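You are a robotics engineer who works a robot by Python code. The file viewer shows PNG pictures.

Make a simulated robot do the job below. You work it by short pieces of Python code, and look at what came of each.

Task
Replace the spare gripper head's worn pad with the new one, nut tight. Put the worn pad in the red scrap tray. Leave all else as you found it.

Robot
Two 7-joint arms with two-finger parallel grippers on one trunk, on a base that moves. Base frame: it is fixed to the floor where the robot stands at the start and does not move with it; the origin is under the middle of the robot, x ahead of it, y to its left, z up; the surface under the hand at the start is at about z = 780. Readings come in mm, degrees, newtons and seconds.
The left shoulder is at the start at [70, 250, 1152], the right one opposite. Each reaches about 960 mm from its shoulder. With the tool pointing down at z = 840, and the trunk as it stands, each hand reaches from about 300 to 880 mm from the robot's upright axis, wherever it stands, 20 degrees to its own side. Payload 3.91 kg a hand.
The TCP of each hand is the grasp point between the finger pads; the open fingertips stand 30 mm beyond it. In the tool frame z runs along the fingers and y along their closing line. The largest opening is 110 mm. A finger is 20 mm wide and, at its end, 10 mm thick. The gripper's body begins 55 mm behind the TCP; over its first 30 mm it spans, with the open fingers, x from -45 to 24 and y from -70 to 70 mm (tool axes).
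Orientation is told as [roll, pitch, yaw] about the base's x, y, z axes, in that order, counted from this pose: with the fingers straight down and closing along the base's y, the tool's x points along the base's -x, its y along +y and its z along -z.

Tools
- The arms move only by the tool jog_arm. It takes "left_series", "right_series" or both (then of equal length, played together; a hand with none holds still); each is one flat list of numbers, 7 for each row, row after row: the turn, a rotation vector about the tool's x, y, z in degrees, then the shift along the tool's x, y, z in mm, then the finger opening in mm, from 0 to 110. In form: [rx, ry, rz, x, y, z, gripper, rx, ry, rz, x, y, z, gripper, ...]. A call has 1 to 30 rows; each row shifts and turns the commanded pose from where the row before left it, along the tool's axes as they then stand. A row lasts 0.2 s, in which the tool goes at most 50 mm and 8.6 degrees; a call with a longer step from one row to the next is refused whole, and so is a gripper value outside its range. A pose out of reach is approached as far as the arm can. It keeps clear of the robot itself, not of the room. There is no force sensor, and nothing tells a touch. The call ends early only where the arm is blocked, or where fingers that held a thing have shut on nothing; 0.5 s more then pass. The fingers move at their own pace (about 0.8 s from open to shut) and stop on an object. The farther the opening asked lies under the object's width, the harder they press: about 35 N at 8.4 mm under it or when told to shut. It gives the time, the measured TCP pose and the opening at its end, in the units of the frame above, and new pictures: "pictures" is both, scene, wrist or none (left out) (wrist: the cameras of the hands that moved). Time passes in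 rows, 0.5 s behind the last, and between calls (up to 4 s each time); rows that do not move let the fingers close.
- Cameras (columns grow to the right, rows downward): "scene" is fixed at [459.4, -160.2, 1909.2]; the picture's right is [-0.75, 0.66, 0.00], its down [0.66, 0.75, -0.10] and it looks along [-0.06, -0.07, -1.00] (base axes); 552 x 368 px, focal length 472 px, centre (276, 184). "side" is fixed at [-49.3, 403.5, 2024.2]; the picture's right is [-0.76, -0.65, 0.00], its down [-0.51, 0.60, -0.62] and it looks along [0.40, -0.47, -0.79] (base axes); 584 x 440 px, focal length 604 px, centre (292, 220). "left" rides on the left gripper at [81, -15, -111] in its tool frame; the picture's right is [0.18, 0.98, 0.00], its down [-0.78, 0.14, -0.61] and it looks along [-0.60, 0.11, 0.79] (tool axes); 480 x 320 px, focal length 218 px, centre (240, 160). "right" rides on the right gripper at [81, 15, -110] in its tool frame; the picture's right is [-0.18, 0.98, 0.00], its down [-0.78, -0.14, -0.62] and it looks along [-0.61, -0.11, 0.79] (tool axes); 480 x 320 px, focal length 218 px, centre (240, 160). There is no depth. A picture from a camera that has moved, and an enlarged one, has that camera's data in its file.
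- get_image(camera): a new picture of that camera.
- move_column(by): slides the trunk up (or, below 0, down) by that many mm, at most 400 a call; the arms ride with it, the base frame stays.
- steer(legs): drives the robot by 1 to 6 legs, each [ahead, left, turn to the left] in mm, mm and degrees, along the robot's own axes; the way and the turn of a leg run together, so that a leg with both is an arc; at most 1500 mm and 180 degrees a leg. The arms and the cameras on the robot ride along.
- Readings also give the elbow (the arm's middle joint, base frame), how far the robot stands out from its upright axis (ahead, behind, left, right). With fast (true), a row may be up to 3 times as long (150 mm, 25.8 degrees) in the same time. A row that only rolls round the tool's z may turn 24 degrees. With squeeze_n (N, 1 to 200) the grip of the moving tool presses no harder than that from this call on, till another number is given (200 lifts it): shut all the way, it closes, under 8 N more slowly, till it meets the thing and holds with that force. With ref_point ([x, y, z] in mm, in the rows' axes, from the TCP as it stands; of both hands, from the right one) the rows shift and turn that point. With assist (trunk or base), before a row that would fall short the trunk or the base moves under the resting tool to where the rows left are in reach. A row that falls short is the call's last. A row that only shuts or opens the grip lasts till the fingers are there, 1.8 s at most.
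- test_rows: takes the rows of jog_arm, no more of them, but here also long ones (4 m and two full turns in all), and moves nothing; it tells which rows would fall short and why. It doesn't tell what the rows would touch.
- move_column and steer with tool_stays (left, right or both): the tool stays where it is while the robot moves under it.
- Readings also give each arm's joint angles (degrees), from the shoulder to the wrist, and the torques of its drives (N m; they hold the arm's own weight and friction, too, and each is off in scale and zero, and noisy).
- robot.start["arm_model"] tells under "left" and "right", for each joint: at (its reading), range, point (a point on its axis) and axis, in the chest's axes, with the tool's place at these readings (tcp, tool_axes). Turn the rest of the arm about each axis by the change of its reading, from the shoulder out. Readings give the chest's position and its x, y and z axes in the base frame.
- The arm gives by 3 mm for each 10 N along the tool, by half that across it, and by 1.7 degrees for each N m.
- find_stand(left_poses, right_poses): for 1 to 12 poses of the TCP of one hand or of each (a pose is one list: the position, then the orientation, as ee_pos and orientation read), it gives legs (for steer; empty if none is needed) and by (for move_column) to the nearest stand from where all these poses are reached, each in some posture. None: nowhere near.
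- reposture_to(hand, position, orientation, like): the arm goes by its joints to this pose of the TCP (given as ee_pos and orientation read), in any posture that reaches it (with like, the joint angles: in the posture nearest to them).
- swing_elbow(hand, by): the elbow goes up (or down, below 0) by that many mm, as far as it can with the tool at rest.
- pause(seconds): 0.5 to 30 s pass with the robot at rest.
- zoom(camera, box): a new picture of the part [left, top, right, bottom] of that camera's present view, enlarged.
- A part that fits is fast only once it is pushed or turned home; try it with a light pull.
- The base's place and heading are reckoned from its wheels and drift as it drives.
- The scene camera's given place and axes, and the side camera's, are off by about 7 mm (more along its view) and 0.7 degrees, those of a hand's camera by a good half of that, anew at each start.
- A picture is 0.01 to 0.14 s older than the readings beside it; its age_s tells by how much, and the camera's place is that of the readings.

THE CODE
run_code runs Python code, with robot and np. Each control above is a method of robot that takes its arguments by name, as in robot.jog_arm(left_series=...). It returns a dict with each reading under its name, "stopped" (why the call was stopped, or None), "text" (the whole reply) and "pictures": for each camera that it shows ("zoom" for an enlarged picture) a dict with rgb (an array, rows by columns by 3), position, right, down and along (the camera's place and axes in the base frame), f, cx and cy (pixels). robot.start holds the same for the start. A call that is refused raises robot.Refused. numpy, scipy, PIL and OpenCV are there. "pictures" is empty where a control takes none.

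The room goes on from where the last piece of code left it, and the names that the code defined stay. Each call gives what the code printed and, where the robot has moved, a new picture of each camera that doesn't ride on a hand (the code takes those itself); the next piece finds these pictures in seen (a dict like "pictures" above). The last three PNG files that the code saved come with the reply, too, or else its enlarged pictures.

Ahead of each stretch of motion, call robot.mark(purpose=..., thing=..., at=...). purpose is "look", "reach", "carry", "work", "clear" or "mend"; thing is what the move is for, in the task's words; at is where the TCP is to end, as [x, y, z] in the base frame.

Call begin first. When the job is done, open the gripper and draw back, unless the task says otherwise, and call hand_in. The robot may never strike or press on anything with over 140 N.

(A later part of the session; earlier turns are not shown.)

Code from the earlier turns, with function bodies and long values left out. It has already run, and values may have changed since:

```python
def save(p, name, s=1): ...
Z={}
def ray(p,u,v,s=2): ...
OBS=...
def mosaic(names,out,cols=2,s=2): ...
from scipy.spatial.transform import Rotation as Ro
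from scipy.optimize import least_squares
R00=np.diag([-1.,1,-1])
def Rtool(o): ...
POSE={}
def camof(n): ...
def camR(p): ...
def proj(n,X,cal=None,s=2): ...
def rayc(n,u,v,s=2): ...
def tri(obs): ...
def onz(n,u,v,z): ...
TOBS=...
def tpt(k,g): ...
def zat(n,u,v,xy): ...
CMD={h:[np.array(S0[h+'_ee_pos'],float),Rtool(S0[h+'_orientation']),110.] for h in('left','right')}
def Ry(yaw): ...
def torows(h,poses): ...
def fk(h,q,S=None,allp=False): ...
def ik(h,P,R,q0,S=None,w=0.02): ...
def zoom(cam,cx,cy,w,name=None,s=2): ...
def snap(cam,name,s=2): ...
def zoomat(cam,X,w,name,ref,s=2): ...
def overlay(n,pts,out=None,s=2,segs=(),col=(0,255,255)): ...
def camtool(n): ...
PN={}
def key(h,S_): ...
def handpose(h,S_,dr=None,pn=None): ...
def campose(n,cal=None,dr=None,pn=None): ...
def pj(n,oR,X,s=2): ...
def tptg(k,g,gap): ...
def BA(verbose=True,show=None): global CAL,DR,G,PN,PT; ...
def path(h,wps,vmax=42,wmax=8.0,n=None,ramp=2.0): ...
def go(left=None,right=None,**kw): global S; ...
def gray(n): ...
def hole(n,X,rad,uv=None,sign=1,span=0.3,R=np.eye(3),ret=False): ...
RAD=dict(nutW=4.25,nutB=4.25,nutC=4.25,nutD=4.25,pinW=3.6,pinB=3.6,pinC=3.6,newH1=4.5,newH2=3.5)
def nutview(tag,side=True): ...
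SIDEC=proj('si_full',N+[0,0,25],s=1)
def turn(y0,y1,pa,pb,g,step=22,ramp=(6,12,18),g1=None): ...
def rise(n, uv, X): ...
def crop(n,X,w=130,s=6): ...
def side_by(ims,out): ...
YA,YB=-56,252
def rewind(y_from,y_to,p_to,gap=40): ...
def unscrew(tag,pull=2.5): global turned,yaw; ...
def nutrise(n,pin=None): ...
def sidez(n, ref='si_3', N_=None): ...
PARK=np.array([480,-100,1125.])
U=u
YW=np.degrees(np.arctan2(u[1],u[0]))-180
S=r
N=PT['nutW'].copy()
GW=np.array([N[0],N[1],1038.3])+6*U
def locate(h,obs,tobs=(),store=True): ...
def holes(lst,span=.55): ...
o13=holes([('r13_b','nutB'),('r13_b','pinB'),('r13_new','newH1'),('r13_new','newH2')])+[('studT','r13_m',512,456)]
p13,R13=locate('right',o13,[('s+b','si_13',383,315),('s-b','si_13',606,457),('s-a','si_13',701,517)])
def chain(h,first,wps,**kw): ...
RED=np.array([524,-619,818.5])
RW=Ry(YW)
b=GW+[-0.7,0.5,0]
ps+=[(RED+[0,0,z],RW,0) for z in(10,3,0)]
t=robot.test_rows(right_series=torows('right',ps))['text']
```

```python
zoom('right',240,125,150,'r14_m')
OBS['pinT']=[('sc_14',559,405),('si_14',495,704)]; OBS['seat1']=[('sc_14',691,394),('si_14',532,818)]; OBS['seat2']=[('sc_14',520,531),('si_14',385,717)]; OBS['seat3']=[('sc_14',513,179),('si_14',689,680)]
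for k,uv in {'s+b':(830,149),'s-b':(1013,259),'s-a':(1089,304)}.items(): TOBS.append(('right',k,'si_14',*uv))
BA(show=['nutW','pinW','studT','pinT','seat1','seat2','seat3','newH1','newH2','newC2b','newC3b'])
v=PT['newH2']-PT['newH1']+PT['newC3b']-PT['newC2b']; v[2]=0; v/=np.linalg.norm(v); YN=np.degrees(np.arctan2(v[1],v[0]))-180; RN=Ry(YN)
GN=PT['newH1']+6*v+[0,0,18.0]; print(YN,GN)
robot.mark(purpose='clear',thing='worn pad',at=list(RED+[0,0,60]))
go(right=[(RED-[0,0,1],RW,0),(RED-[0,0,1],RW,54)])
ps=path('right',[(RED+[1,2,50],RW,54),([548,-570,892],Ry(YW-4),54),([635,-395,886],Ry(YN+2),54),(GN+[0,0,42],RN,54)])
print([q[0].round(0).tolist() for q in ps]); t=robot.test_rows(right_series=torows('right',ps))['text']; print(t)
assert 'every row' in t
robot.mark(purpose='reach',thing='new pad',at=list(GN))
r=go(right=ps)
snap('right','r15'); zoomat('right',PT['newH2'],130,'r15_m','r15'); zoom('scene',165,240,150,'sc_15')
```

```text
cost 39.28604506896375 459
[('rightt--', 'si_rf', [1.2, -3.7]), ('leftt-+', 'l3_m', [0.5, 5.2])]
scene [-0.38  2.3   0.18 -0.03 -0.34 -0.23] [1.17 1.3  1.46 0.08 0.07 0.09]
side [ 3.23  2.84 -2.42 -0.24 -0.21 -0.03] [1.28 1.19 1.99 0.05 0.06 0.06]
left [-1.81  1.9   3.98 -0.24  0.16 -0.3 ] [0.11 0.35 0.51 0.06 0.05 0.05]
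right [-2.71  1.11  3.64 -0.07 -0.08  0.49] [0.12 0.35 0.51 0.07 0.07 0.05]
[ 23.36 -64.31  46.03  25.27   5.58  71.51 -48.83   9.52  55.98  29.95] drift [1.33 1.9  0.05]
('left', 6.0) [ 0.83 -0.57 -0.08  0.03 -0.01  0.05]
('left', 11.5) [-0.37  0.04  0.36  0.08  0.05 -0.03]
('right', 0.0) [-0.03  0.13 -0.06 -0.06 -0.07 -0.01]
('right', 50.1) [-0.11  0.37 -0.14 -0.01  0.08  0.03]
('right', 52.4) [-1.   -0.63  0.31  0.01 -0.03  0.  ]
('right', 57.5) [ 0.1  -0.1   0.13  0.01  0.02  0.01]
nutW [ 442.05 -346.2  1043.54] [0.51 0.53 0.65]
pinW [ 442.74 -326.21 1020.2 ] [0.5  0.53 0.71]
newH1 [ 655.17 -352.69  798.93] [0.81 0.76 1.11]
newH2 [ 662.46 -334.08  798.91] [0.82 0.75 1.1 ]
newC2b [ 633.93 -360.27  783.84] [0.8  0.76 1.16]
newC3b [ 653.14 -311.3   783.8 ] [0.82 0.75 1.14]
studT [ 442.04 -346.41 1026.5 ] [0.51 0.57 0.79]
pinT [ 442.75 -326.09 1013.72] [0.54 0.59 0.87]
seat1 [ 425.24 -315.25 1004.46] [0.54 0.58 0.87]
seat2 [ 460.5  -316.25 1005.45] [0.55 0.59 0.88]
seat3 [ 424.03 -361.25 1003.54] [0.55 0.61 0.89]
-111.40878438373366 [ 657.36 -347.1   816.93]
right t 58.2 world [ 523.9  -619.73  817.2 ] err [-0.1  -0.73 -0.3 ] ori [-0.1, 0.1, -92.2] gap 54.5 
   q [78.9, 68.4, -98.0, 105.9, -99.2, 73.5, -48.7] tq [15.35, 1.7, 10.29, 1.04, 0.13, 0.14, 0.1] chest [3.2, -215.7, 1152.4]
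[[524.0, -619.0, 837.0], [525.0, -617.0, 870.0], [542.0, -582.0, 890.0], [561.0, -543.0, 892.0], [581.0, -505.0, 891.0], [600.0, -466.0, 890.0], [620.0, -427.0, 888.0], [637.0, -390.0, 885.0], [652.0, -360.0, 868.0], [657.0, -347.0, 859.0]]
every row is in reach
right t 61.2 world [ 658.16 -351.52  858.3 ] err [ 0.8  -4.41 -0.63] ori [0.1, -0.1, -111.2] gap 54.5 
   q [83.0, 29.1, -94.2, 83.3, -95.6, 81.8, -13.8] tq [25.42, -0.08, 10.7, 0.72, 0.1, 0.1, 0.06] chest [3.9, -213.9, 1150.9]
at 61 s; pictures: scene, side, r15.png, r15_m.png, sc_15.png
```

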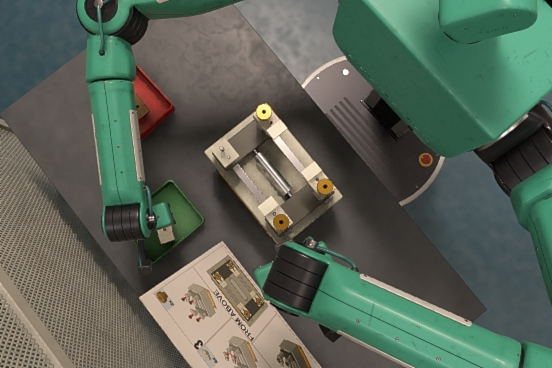

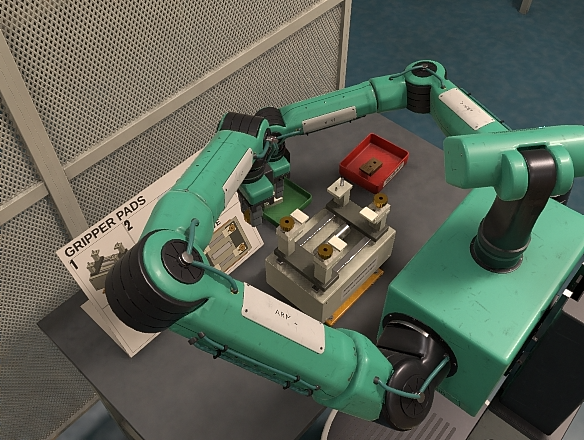

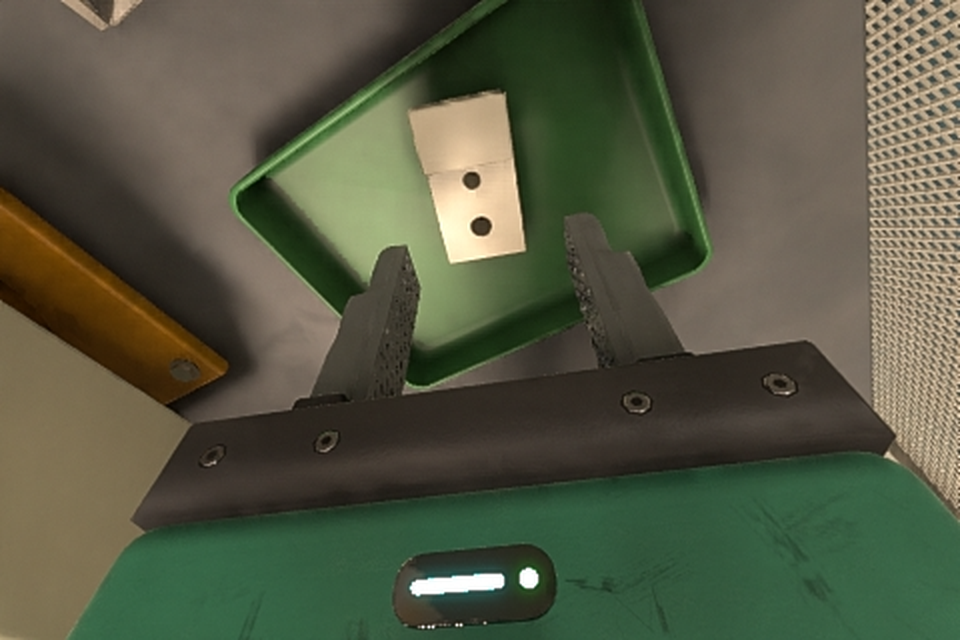

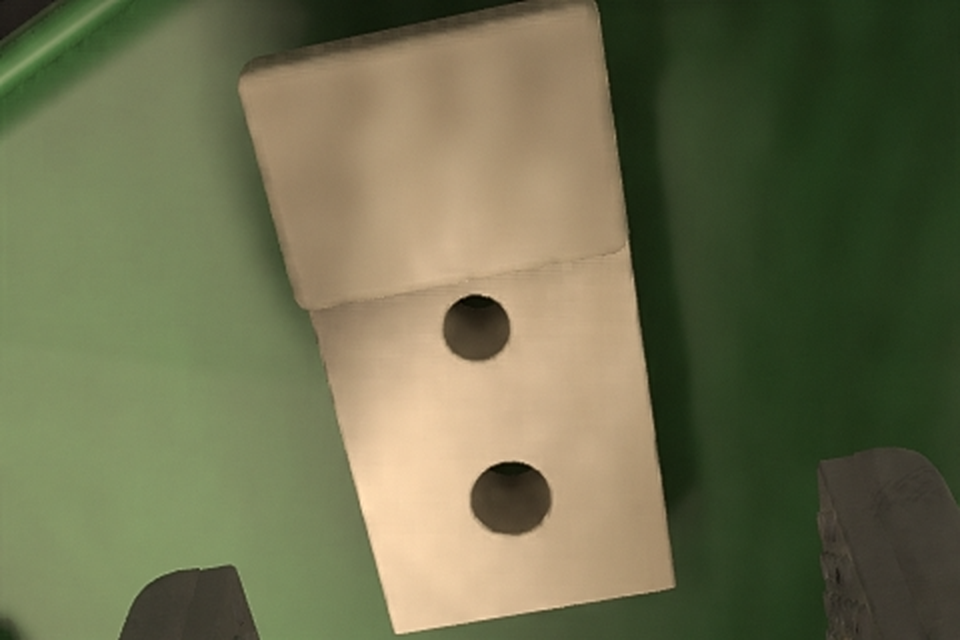

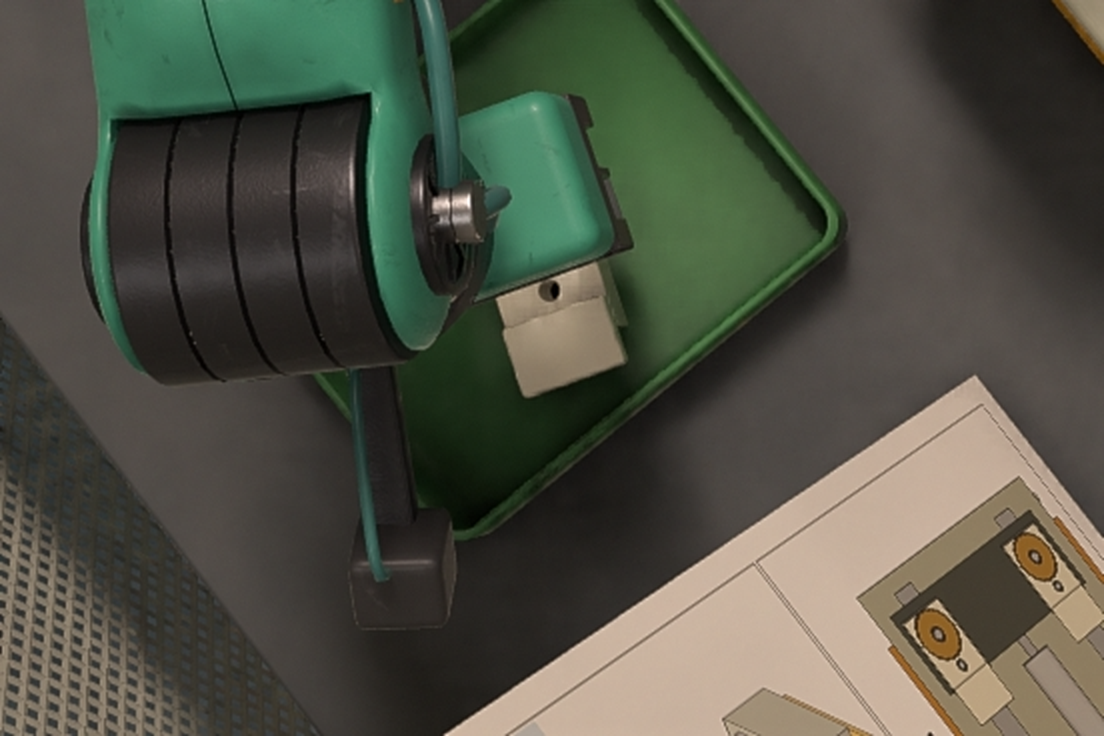

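```python
o15=holes([('r15_m','newH1'),('r15_m','newH2')])+[('newC2','r15_m',395,634),('newC1','r15_m',675,587)]
p,R=locate('right',o15)
for k,n,u,v_ in o15: OBS[k].append((n,u,v_))
CMD['right'][0]=p
ps=path('right',[(GN+[0,0,14],RN,50),(GN,RN,47)],vmax=15)
r=go(right=ps+[(GN,RN,0)])
snap('right','r16'); zoom('right',240,125,150,'r16_m'); save(Z['r14_m'],'r14_m.png',2)
```

```text
located right [ 658.84 -350.88  858.36] [   0.1    -0.11 -111.25] res [ 0.8  0.8  0.1 -0.1  0.  -1.   1.1 -1.1  1.2 -0.4 -1.3  0.7 -1.2  0.6] sd [0.17 0.22 0.48 0.1  0.1  0.1 ]
right t 63.3 world [ 656.05 -343.82  817.8 ] err [-1.31  3.29  0.87] ori [-0.2, 0.0, -111.3] gap 33.2 
   q [79.8, 27.8, -95.2, 81.5, -97.6, 78.7, -13.7] tq [25.42, 0.14, 10.49, 1.38, 0.12, 0.16, 0.15] chest [3.9, -213.9, 1150.9]
at 63 s; pictures: scene, side, r16.png, r16_m.png, r14_m.png
```

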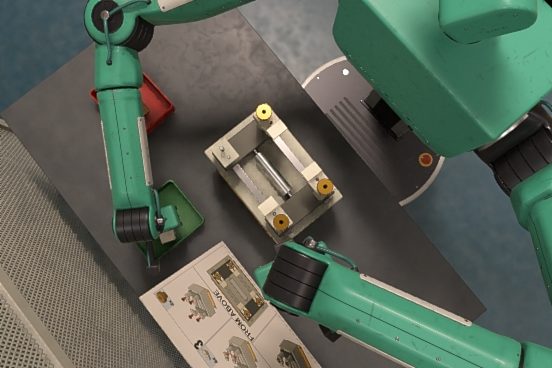

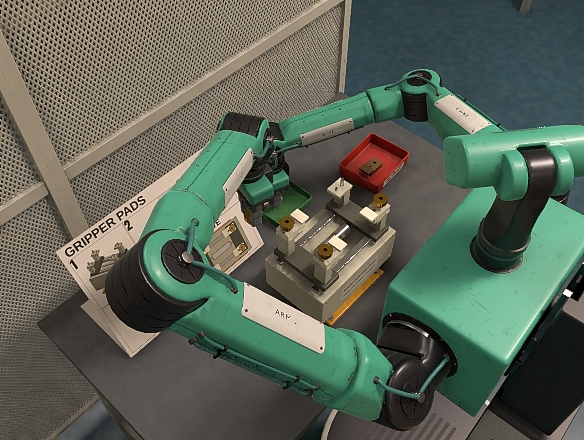

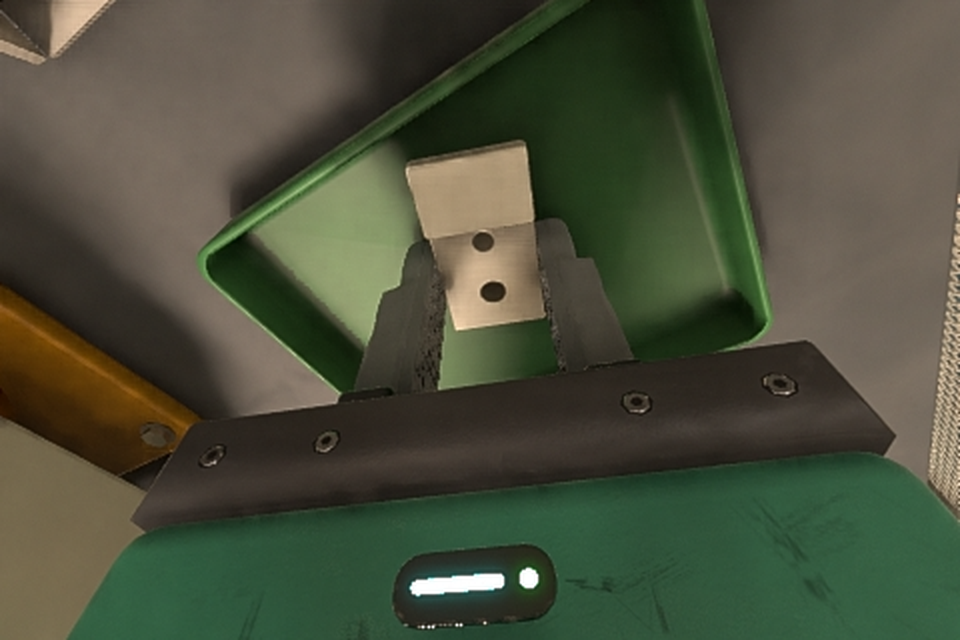

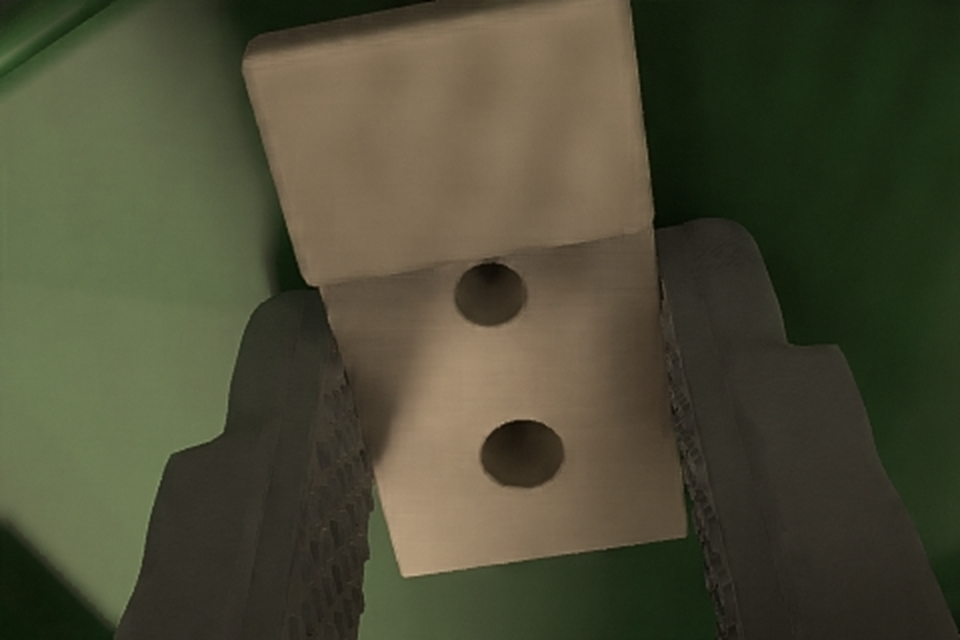

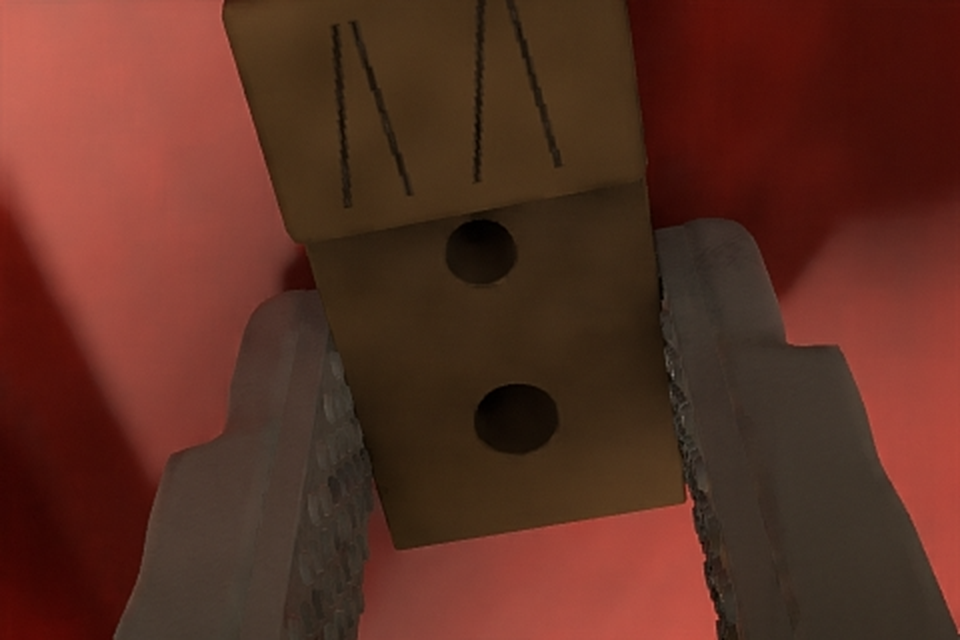

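```python
def padintool(n,px):
    S_=POSE[n]; p,R=handpose('right',S_); z=(p+R@[0,0,18.5])[2]
    h1=hole(n,[0,0,z],4.5,uv=px[0],span=.2); h2=hole(n,[0,0,z],3.5,uv=px[1],span=.2)
    uv=np.array([h1,h2,px[2],px[3]]); M=np.array([[0,0,0],[20,0,0],[-15,-17,0],[-15,17,0.]])
    oR=campose(n)
    def res(x):
        X=p+(x[:3]+M@Ro.from_rotvec(x[3:],degrees=True).as_matrix().T)@R.T
        return np.r_[((pj(n,oR,X)-uv)/np.array([.5,.5,1.5,1.5])[:,None]).ravel(),x[3:]/[.2,.3,.5]]
    s=least_squares(res,[-6,0,18,0,0,0]); print(n,'pad hole in tool',s.x,'res',s.fun.round(1),'uv',uv.ravel())
    print('   at z=18.5:',(onz(n,*h1,z)-p)@R,(onz(n,*h2,z)-p)@R); return s.x
padintool('r14_m',[(516,418),(481,252),(395,549),(686,501)])
print('true worn',(np.array([N[0]+.5,N[1],1020.2])-p13)@R13)
xn=padintool('r16_m',[(523,453),(490,293),(401,577),(686,536)])
p,R=handpose('right',S); print('from reading',(PT['newH1']-p)@R)
```

```text
r14_m pad hole in tool [-3.8   0.03 18.06  0.05  0.02 -0.29] res [-0.4 -1.4  0.1  0.6 -0.   0.5  0.9  1.7  0.3  0.1 -0.6] uv [516.52 419.69 480.79 252.79 395.   549.   686.   501.  ]
   at z=18.5: [-4.18  0.   18.5 ] [16.01 -0.11 18.5 ]
true worn [-3.92 -0.18 18.37]
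r16_m pad hole in tool [-9.05 -0.2  18.89 -0.02  0.    0.28] res [-0.9 -1.1  0.4  0.5  0.5  1.2  1.2  0.5 -0.1  0.   0.6] uv [522.66 454.85 489.93 295.27 401.   577.   686.   536.  ]
   at z=18.5: [-8.87 -0.12 18.5 ] [11.18 -0.08 18.5 ]
from reading [-8.59  2.46 18.86]
at 63 s; pictures: none, as the robot has not moved
```

```python
HT=np.array([-9.15,-0.15,19.0]); YI=YW+0.2; RI=Ry(YI); N=PT['nutW'].copy()
ST=np.array([N[0],N[1]-0.05,1020.2])
GI=ST-RI@HT; print(GI)
CMD['right'][0]=GN+[-1.3,3.4,0.7]
b=CMD['right'][0]
ps=chain('right',[(b+[0,-1,8],RN,0)],[(b+[-3,-10,60],RN,0),([635,-368,985],Ry(YN+6),0),([570,-358,1072],Ry(YN+13),0),([480,-341,1084],RI,0),(GI+[5,0,40],RI,0)])
ps+=[(GI+[1,0,34],RI,0),(GI+[0,0,29],RI,0),(GI+[0,0,26.5],RI,0),(GI+[0,0,25.5],RI,0)]
print([q[0].round(0).tolist() for q in ps]); t=robot.test_rows(right_series=torows('right',ps))['text']; print(t)
assert 'every row' in t
robot.mark(purpose='carry',thing='new pad',at=list(GI))
r=go(right=ps)
```

```text
[ 442.5  -337.11 1039.2 ]
[[656.0, -345.0, 826.0], [656.0, -348.0, 841.0], [653.0, -354.0, 877.0], [649.0, -361.0, 919.0], [641.0, -367.0, 960.0], [630.0, -368.0, 999.0], [608.0, -364.0, 1040.0], [578.0, -359.0, 1069.0], [543.0, -353.0, 1078.0], [499.0, -344.0, 1083.0], [463.0, -339.0, 1082.0], [447.0, -337.0, 1079.0], [443.0, -337.0, 1073.0], [442.0, -337.0, 1068.0], [442.0, -337.0, 1066.0], [442.0, -337.0, 1065.0]]
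every row is in reach
right t 66.8 world [ 443.25 -336.91 1064.  ] err [ 0.75  0.21 -0.7 ] ori [-0.4, -0.1, -92.2] gap 33.2 
   q [99.7, 39.5, -83.2, 123.2, -76.5, 96.8, -2.7] tq [19.29, -2.31, 9.72, -2.0, 0.03, 0.11, 0.11] chest [3.4, -214.0, 1151.4]
at 67 s; pictures: scene, side
```

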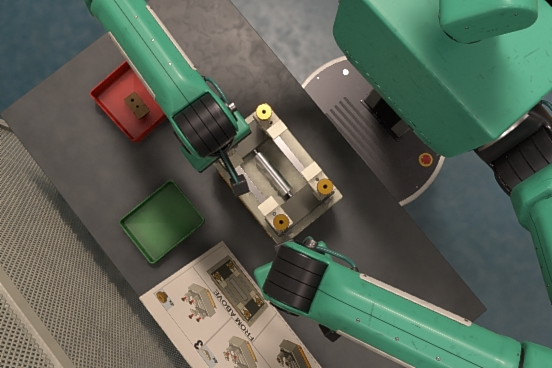

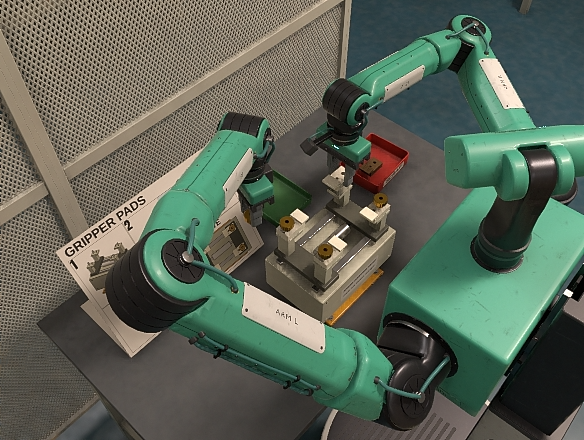

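```python
snap('right','r17'); zoomat('right',PT['nutB']+[0,10,-10],120,'r17_b','r17'); zoom('right',240,125,150,'r17_m'); zoom('side',*SIDEC,97,'si_17')
padintool('r17_m',[(523,453),(490,293),(401,577),(686,536)])
p,R=handpose('right',S); print([(k,proj('si_17',p+R@tpt(k,G)).round(0)) for k in('s+b','s-b','s-a')])
o17=holes([('r17_b','nutB'),('r17_b','pinB')]); print(o17)
save(Z['r17'],'r17.png',2)
```

```text
r17_m pad hole in tool [-9.02 -0.2  18.85 -0.02 -0.    0.3 ] res [-0.8 -1.1  0.3  0.5  0.4  1.1  1.2  0.5 -0.1 -0.   0.6] uv [522.59 454.82 489.98 295.13 401.   577.   686.   536.  ]
   at z=18.5: [-8.87 -0.13 18.52] [11.21 -0.07 18.48]
[('s+b', array([366., 229.])), ('s-b', array([593., 372.])), ('s-a', array([688., 432.]))]
[('nutB', 'r17_b', np.float64(496.65169638970724), np.float64(467.55198446009473)), ('pinB', 'r17_b', np.float64(493.6917138546347), np.float64(166.28728104870828))]
at 67 s; pictures: r17_m.png, si_17.png, r17.png
```

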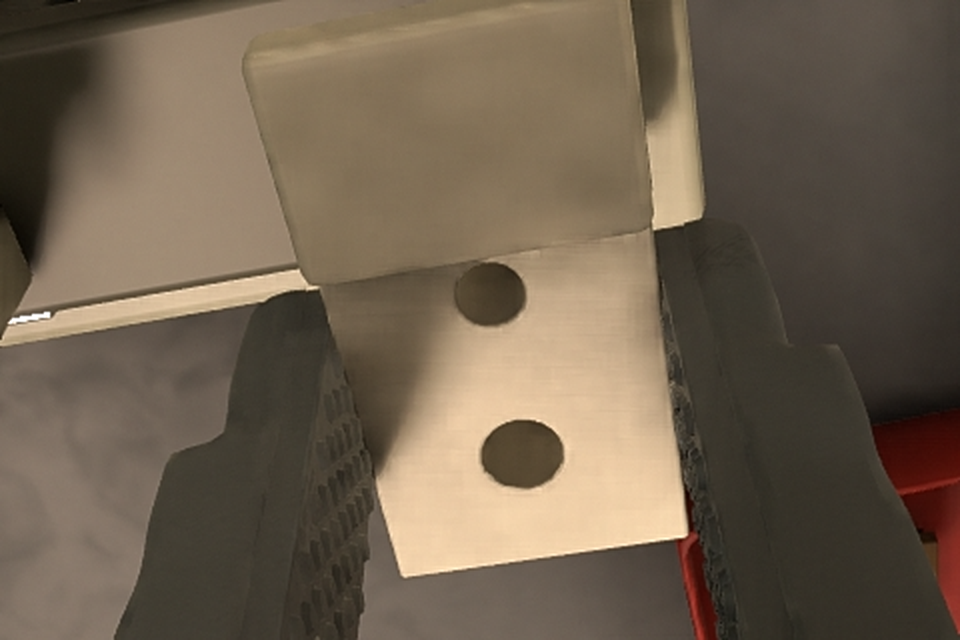

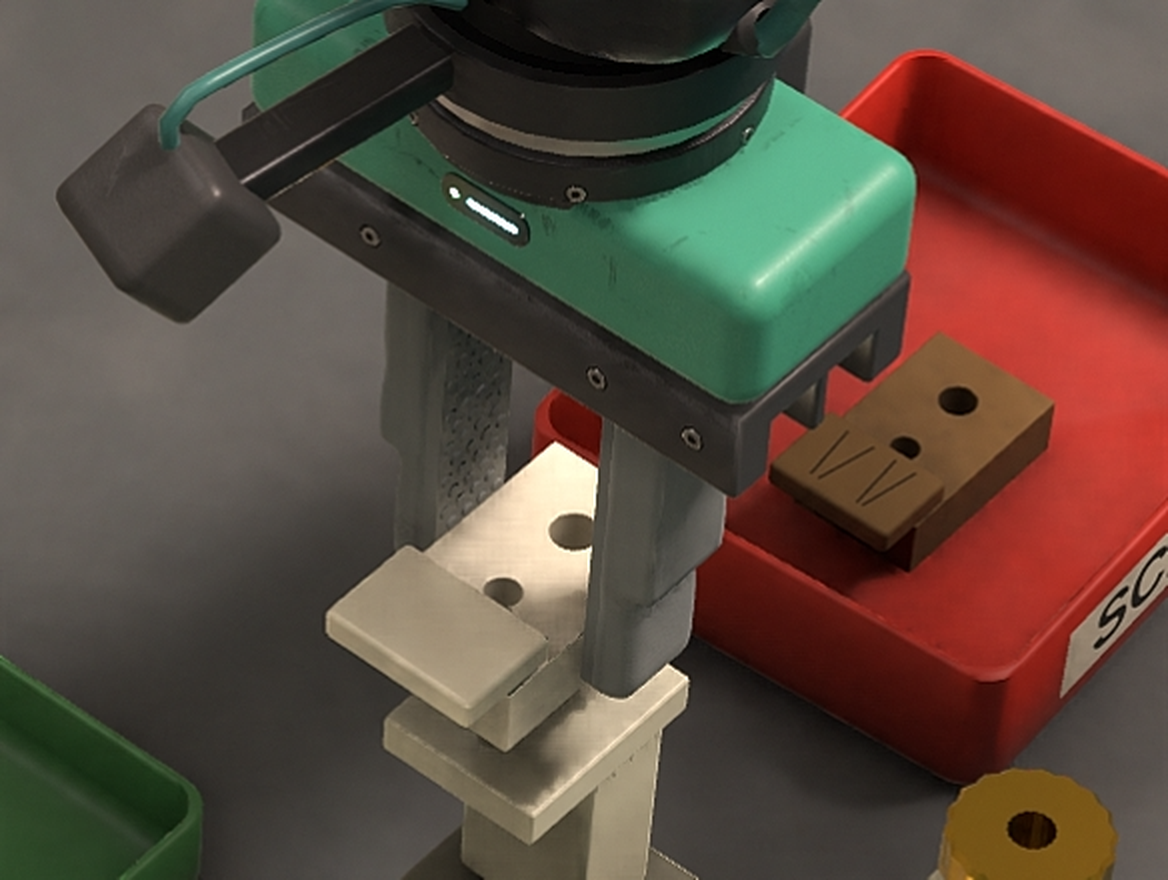

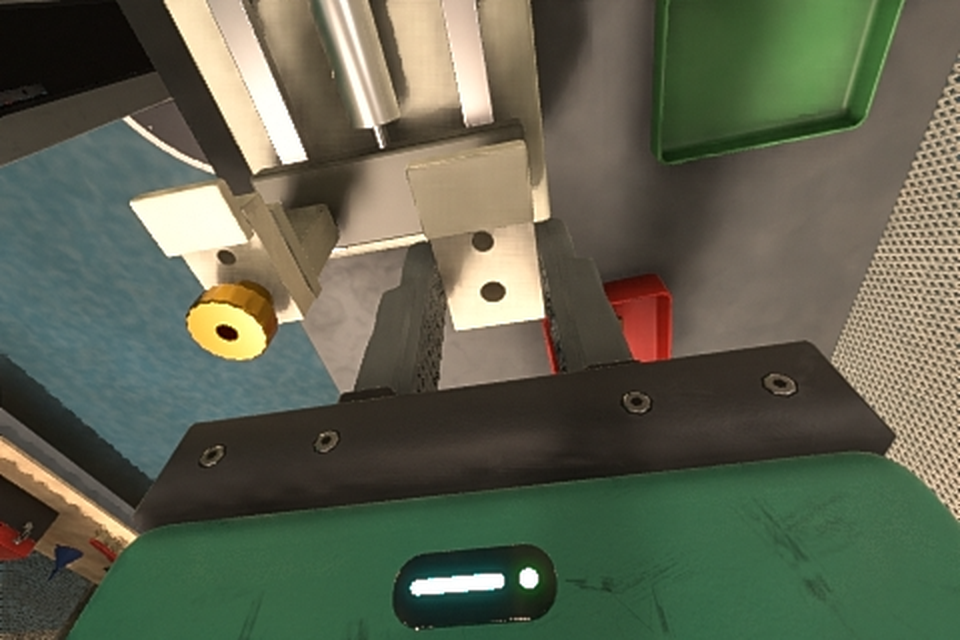

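```python
p,R=locate('right',o17,[('s+b','si_17',369,235),('s-b','si_17',597,378),('s-a','si_17',692,438)])
print('hole bottom - stud',p+R@(HT+[0,0,15.2])-PT['studT'], 'vs N',(p+R@(HT+[0,0,15.2])-N)[:2],'pin',p+R@(HT+[20,0.07,15.2])-PT['pinT'])
print('side holes pred',proj('si_17',p+R@HT),proj('si_17',p+R@(HT+[20,0.07,0])),proj('si_17',p+R@(HT+[-15,17,0])))
zoom('scene',228,154,92,'sc_17')
overlay('sc_17',[p+R@tpt(k,G) for k in('s+a','s+b','s-b','s-a')],'o.png')
```

```text
located right [ 442.42 -336.84 1063.27] [ -0.35  -0.08 -92.16] res [-1.   0.1 -0.9  0.1 -0.5 -0.1 -0.3 -0.3  0.3  0.1  0.3 -0.1 -0.6 -0.  -0.1  0.2] sd [0.08 0.17 0.23 0.07 0.08 0.08]
hole bottom - stud [-0.32  0.39  2.58] vs N [-0.34  0.18] pin [-0.22  0.05 15.34]
side holes pred [575.8  532.79] [504.68 593.35] [556.5  442.04]
at 67 s; pictures: sc_17.png, o.png.png
```

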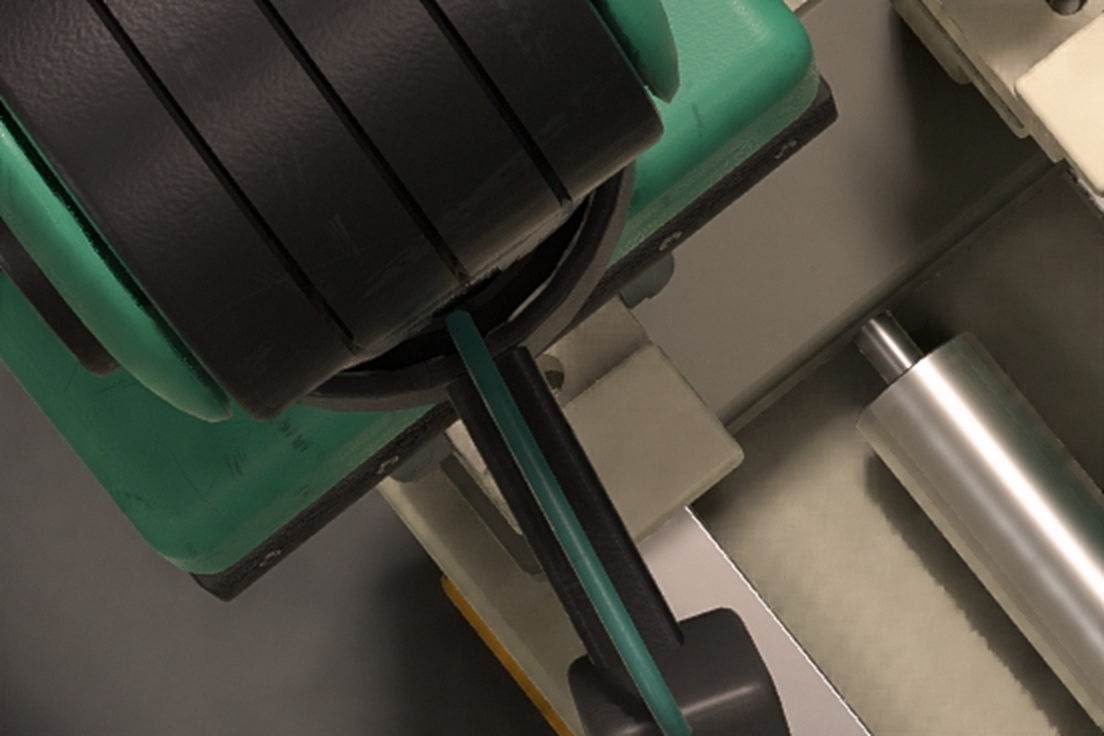

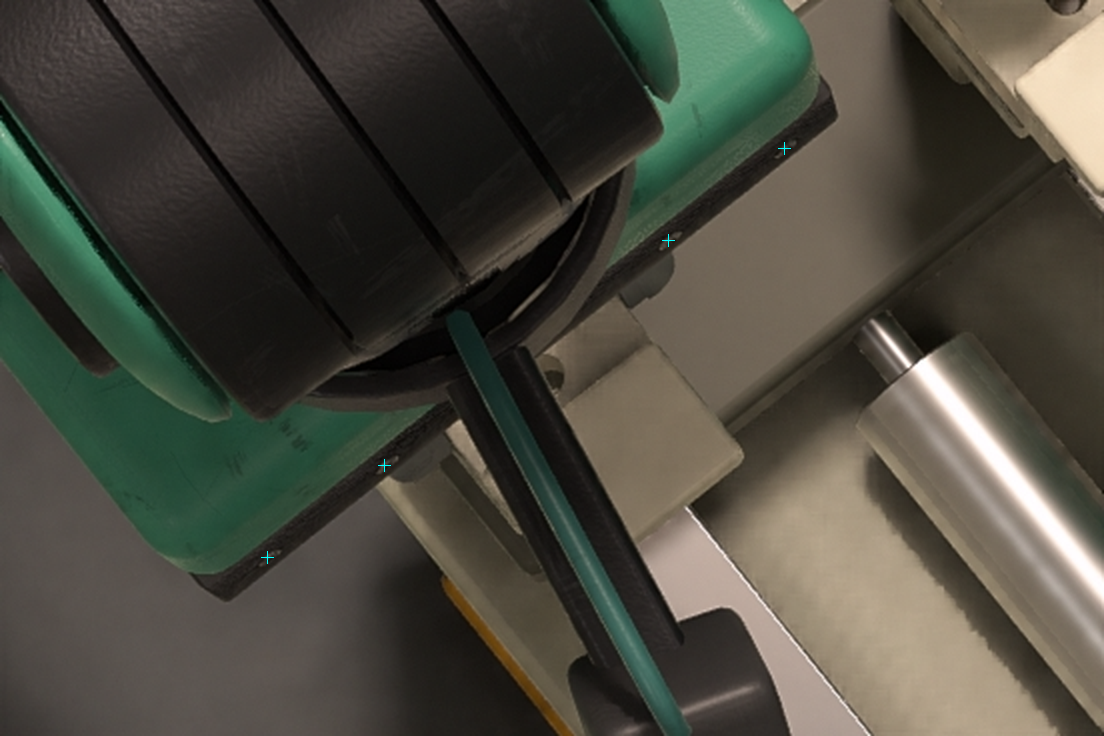

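```python
b=GI+[0.3,-0.15,0]
robot.mark(purpose='carry',thing='new pad',at=list(GI))
r=go(right=[(b+[0,0,z],RI,0) for z in(24,22,20,18,16)])
if handpose('right',S)[0][2]-CMD['right'][0][2]<2:
    r=go(right=[(b+[0,0,z],RI,0) for z in(13,10.5,8,5.5,3,0.5,-1.5)])
zoom('right',240,125,150,'r18_m'); zoom('side',*SIDEC,97,'si_18'); snap('right','r18')
```

```text
right t 68.1 world [ 443.65 -338.31 1055.4 ] err [ 0.85 -1.04  0.2 ] ori [-0.4, -0.1, -92.2] gap 33.2 
   q [98.7, 39.6, -83.7, 123.5, -77.7, 96.2, -2.8] tq [19.5, -1.73, 9.84, -1.52, 0.06, 0.13, 0.16] chest [3.4, -214.1, 1151.4]
right t 69.6 world [ 442.25 -338.01 1039.6 ] err [-0.55 -0.74  1.9 ] ori [-0.3, -0.1, -92.2] gap 33.2 
   q [97.3, 39.9, -84.6, 124.2, -79.7, 95.2, -2.7] tq [17.06, -1.53, 8.08, -1.18, 0.12, 0.21, 0.08] chest [2.0, -215.0, 1151.9]
at 70 s; pictures: scene, side, r18_m.png, si_18.png, r18.png
```

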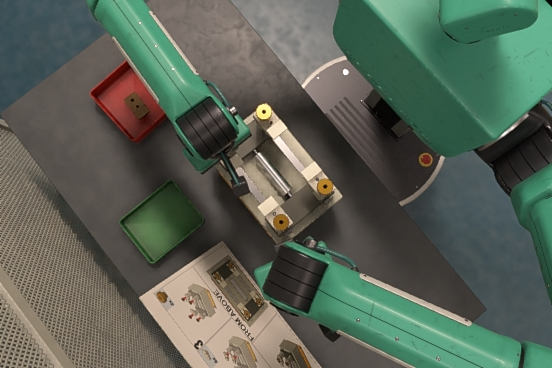

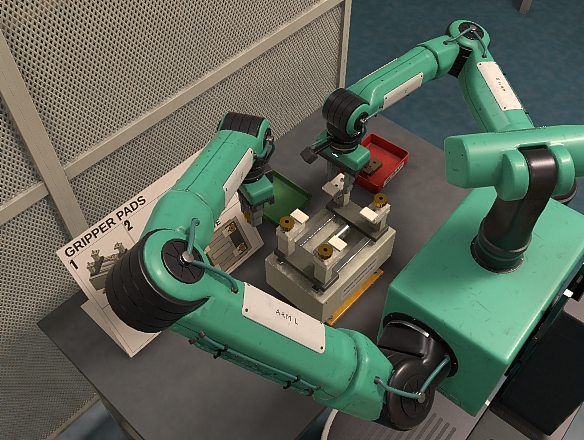

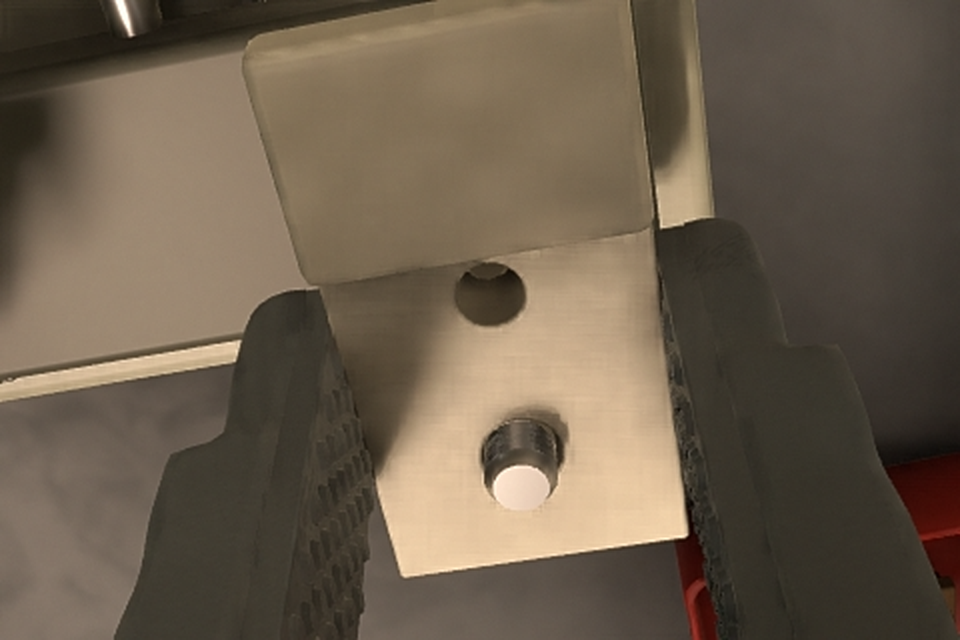

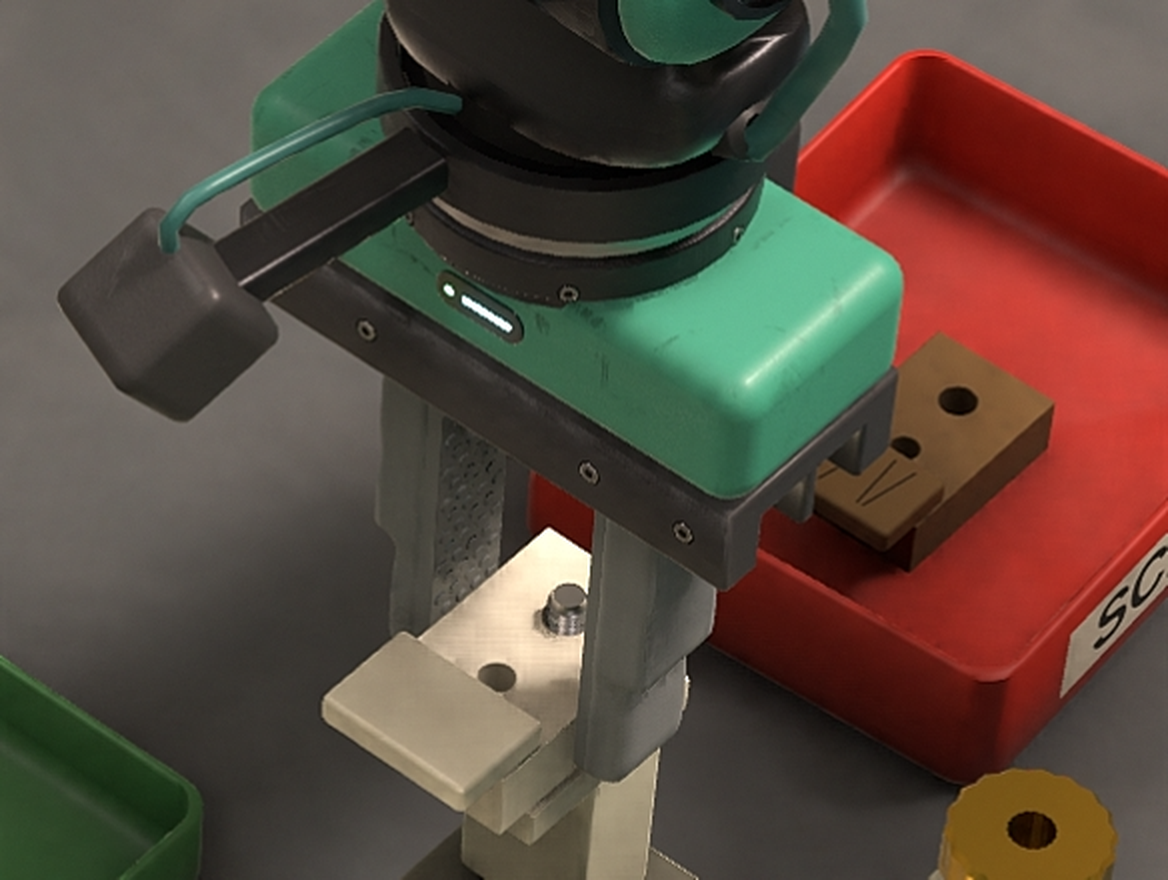

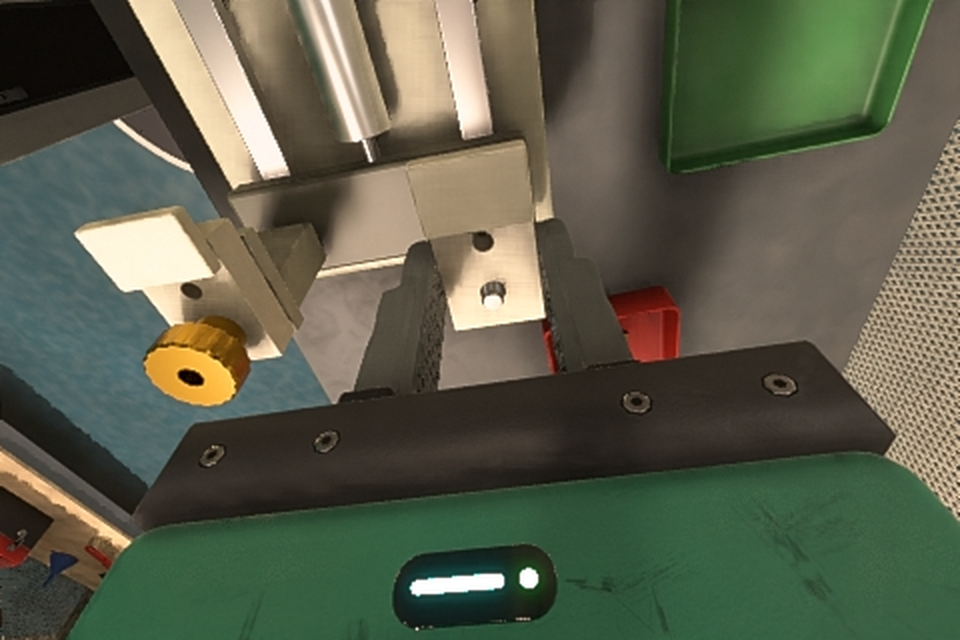

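```python
RPARK=np.array([440,-650,1130.])
robot.mark(purpose='clear',thing='new pad',at=list(RPARK))
go(right=[(CMD['right'][0],RI,52),(b+[0,0,8],RI,54),(b+[0,-1,28],RI,56)])
p,R=handpose('left',POSE['l11_m']); NT=(onz('l11_m',429.39,453.08,(p+R@[0,0,20.9])[2])-p)@R; print('nut in tool',NT)
RB=Ry(YB); AB=np.array([N[0],N[1],N[2]+10.5])-RB@NT; print(AB)
CMD['left'][0]=PARK+[1.5,0.5,1.3]
pr=path('right',[(b+[0,-30,70],RI,60),(RPARK,RI,70)])
pl=[(CMD['left'][0],RB,0)]+path('left',[([452,-290,1118],RB,0),(AB+[0,4,16],RB,0)])+[(AB+d,RB,0) for d in([0,1,9],[0,0,4],[0,0,1],[0,0,0])]
while len(pr)<len(pl): pr.append(pr[-1])
while len(pl)<len(pr): pl.insert(0,pl[0])
print([(a[0].round(0).tolist(),c[0].round(0).tolist()) for a,c in zip(pl,pr)])
t=robot.test_rows(right_series=torows('right',pr),left_series=torows('left',pl))['text']; print(t)
assert 'every row' in t
zoom('side',*SIDEC,97,'si_19'); zoom('scene',228,154,92,'sc_19')
uv=hole('si_19',PT['pinW'],3.55,span=.4); print(uv,proj('si_19',PT['pinW']))
assert np.linalg.norm(uv-proj('si_19',PT['pinW']))<5
robot.mark(purpose='carry',thing='nut',at=list(AB-[0,0,5]))
r=go(left=pl,right=pr)
```

```text
right t 71.0 world [ 441.65 -338.51 1065.8 ] err [-1.15 -0.24 -1.4 ] ori [-0.2, 0.3, -91.7] gap 56.3 
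   q [99.3, 40.0, -82.3, 123.5, -76.5, 97.0, -3.4] tq [18.59, -1.81, 9.51, -2.01, 0.05, 0.19, 0.11] chest [2.2, -215.1, 1151.8]
nut in tool [-0.82  0.07 20.9 ]
[ 442.23 -345.4  1074.94]
[([482.0, -100.0, 1126.0], [443.0, -346.0, 1082.0]), ([479.0, -118.0, 1126.0], [443.0, -366.0, 1109.0]), ([473.0, -159.0, 1126.0], [443.0, -394.0, 1115.0]), ([466.0, -205.0, 1124.0], [443.0, -425.0, 1120.0]), ([459.0, -249.0, 1122.0], [442.0, -460.0, 1124.0]), ([452.0, -292.0, 1118.0], [442.0, -498.0, 1126.0]), ([445.0, -327.0, 1101.0], [441.0, -540.0, 1128.0]), ([442.0, -341.0, 1091.0], [441.0, -586.0, 1130.0]), ([442.0, -344.0, 1084.0], [440.0, -630.0, 1130.0]), ([442.0, -345.0, 1079.0], [440.0, -650.0, 1130.0]), ([442.0, -345.0, 1076.0], [440.0, -650.0, 1130.0]), ([442.0, -345.0, 1075.0], [440.0, -650.0, 1130.0])]
every row is in reach
[497.17 677.61] [497.48 680.35]
left t 74.4 world [ 442.25 -345.81 1075.1 ] err [ 0.02 -0.41  0.16] ori [-0.2, 0.1, -108.1] gap 29.0 
   q [132.7, -4.5, -115.1, 96.6, -45.5, 64.2, 152.2] tq [18.15, 6.78, 5.79, -7.1, -0.09, 0.03, 0.2] chest [4.0, -216.8, 1151.8]
right t 74.4 world [ 442.02 -648.21 1126.7 ] err [ 2.02  1.79 -3.3 ] ori [0.0, -0.1, -91.9] gap 68.3 
   q [101.7, 79.0, -75.5, 116.1, -76.1, 112.1, -47.8] tq [11.8, -4.56, 9.56, -1.86, 0.14, 0.23, 0.13] chest [4.0, -216.8, 1151.8]
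at 74 s; pictures: scene, side, si_19.png, sc_19.png
```

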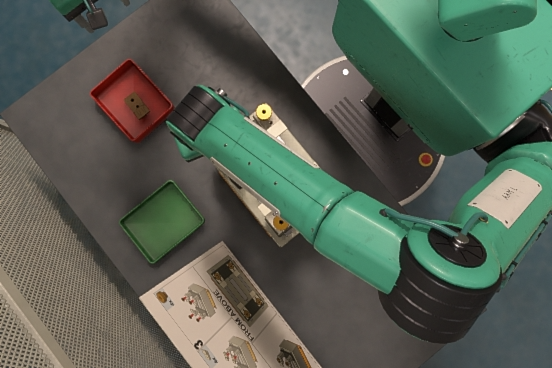

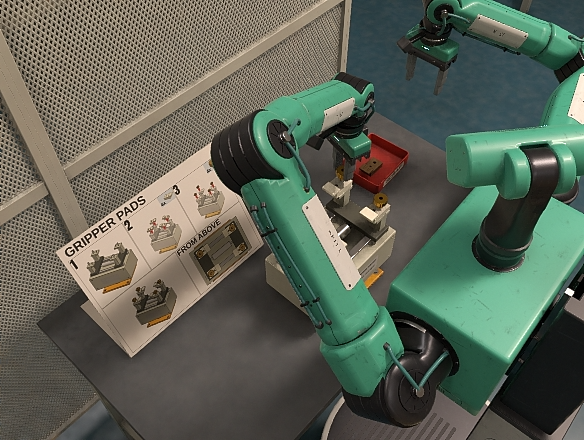

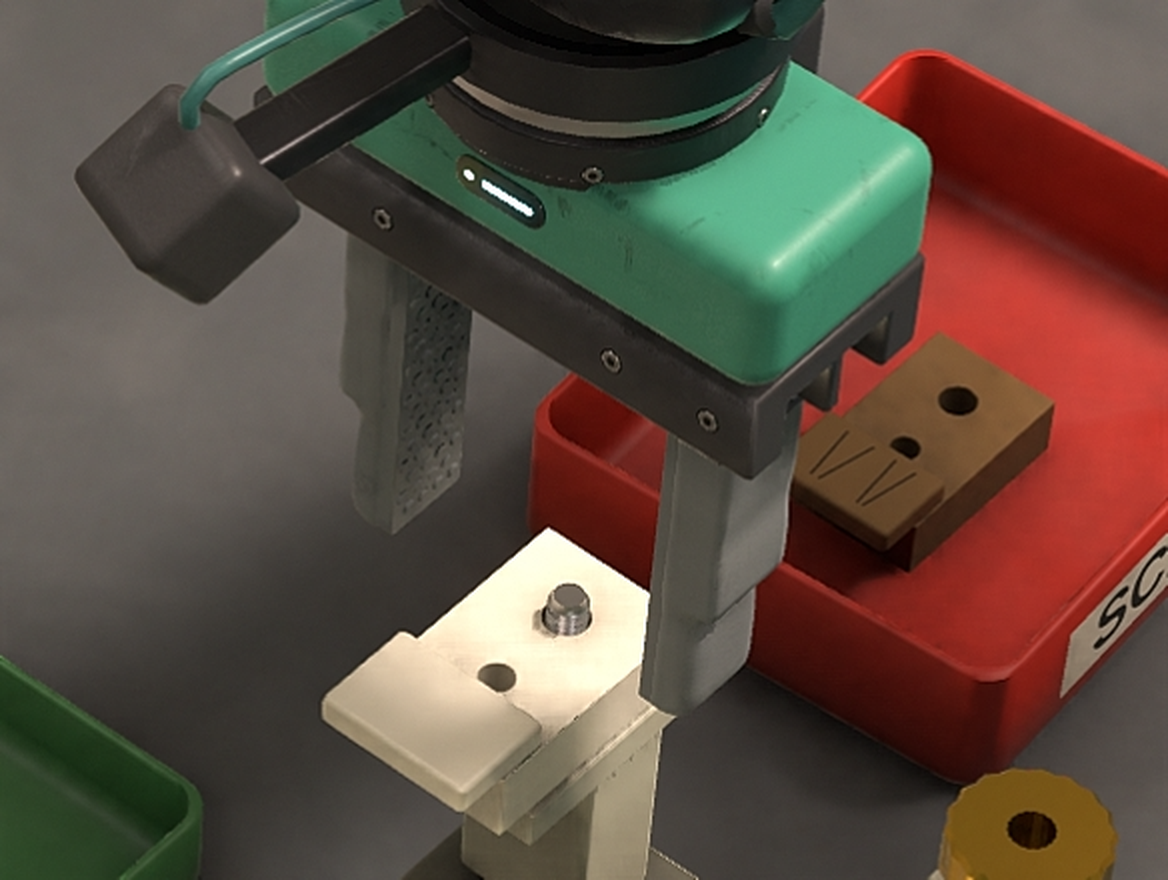

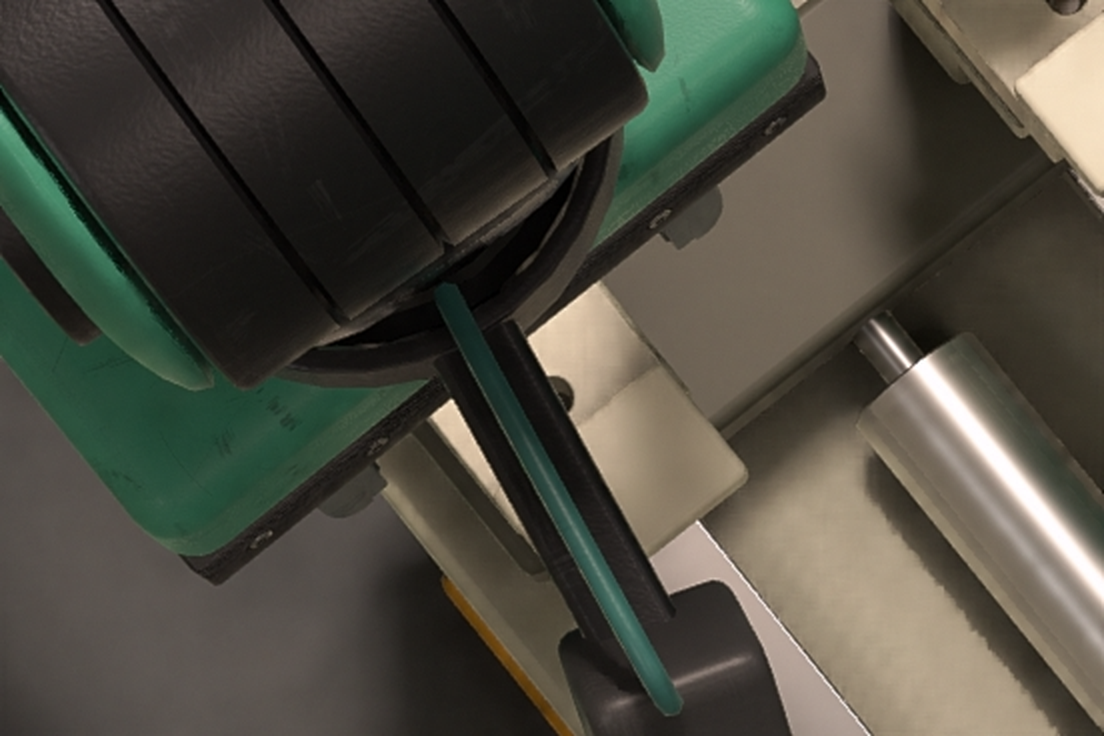

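```python
nutview('20'); snap('left','l20'); zoomat('left',PT['nutB']+[0,10,-10],110,'l20_b','l20')
p,R=handpose('left',S); print([(k,proj('si_20',p+R@tpt(k,G)).round(0)) for k in('s+b','s-b','s-a')])
o20=holes([('l20_b','nutB'),('l20_b','pinB')]); print(o20)
side_by([crop('si_10',N-[0,0,5]),crop('si_20',N-[0,0,5])],'cmp.png'); save(Z['si_20'],'si_20.png',2); save(Z['l20_m'],'l20_m.png',2)
```

```text
nut px [429.41 452.93] rad 4.167 in tool (z fixed) [ 0.67 -0.23 18.4 ] phase -8.1 amp [0.01 0.   0.07 0.   0.  ]
[('s+b', array([413., 118.])), ('s-b', array([580., 298.])), ('s-a', array([650., 374.]))]
[('nutB', 'l20_b', np.float64(484.4372227449476), np.float64(481.567471109757)), ('pinB', 'l20_b', np.float64(504.3208243432066), np.float64(155.49658811638733))]
at 74 s; pictures: cmp.png, si_20.png, l20_m.png
```

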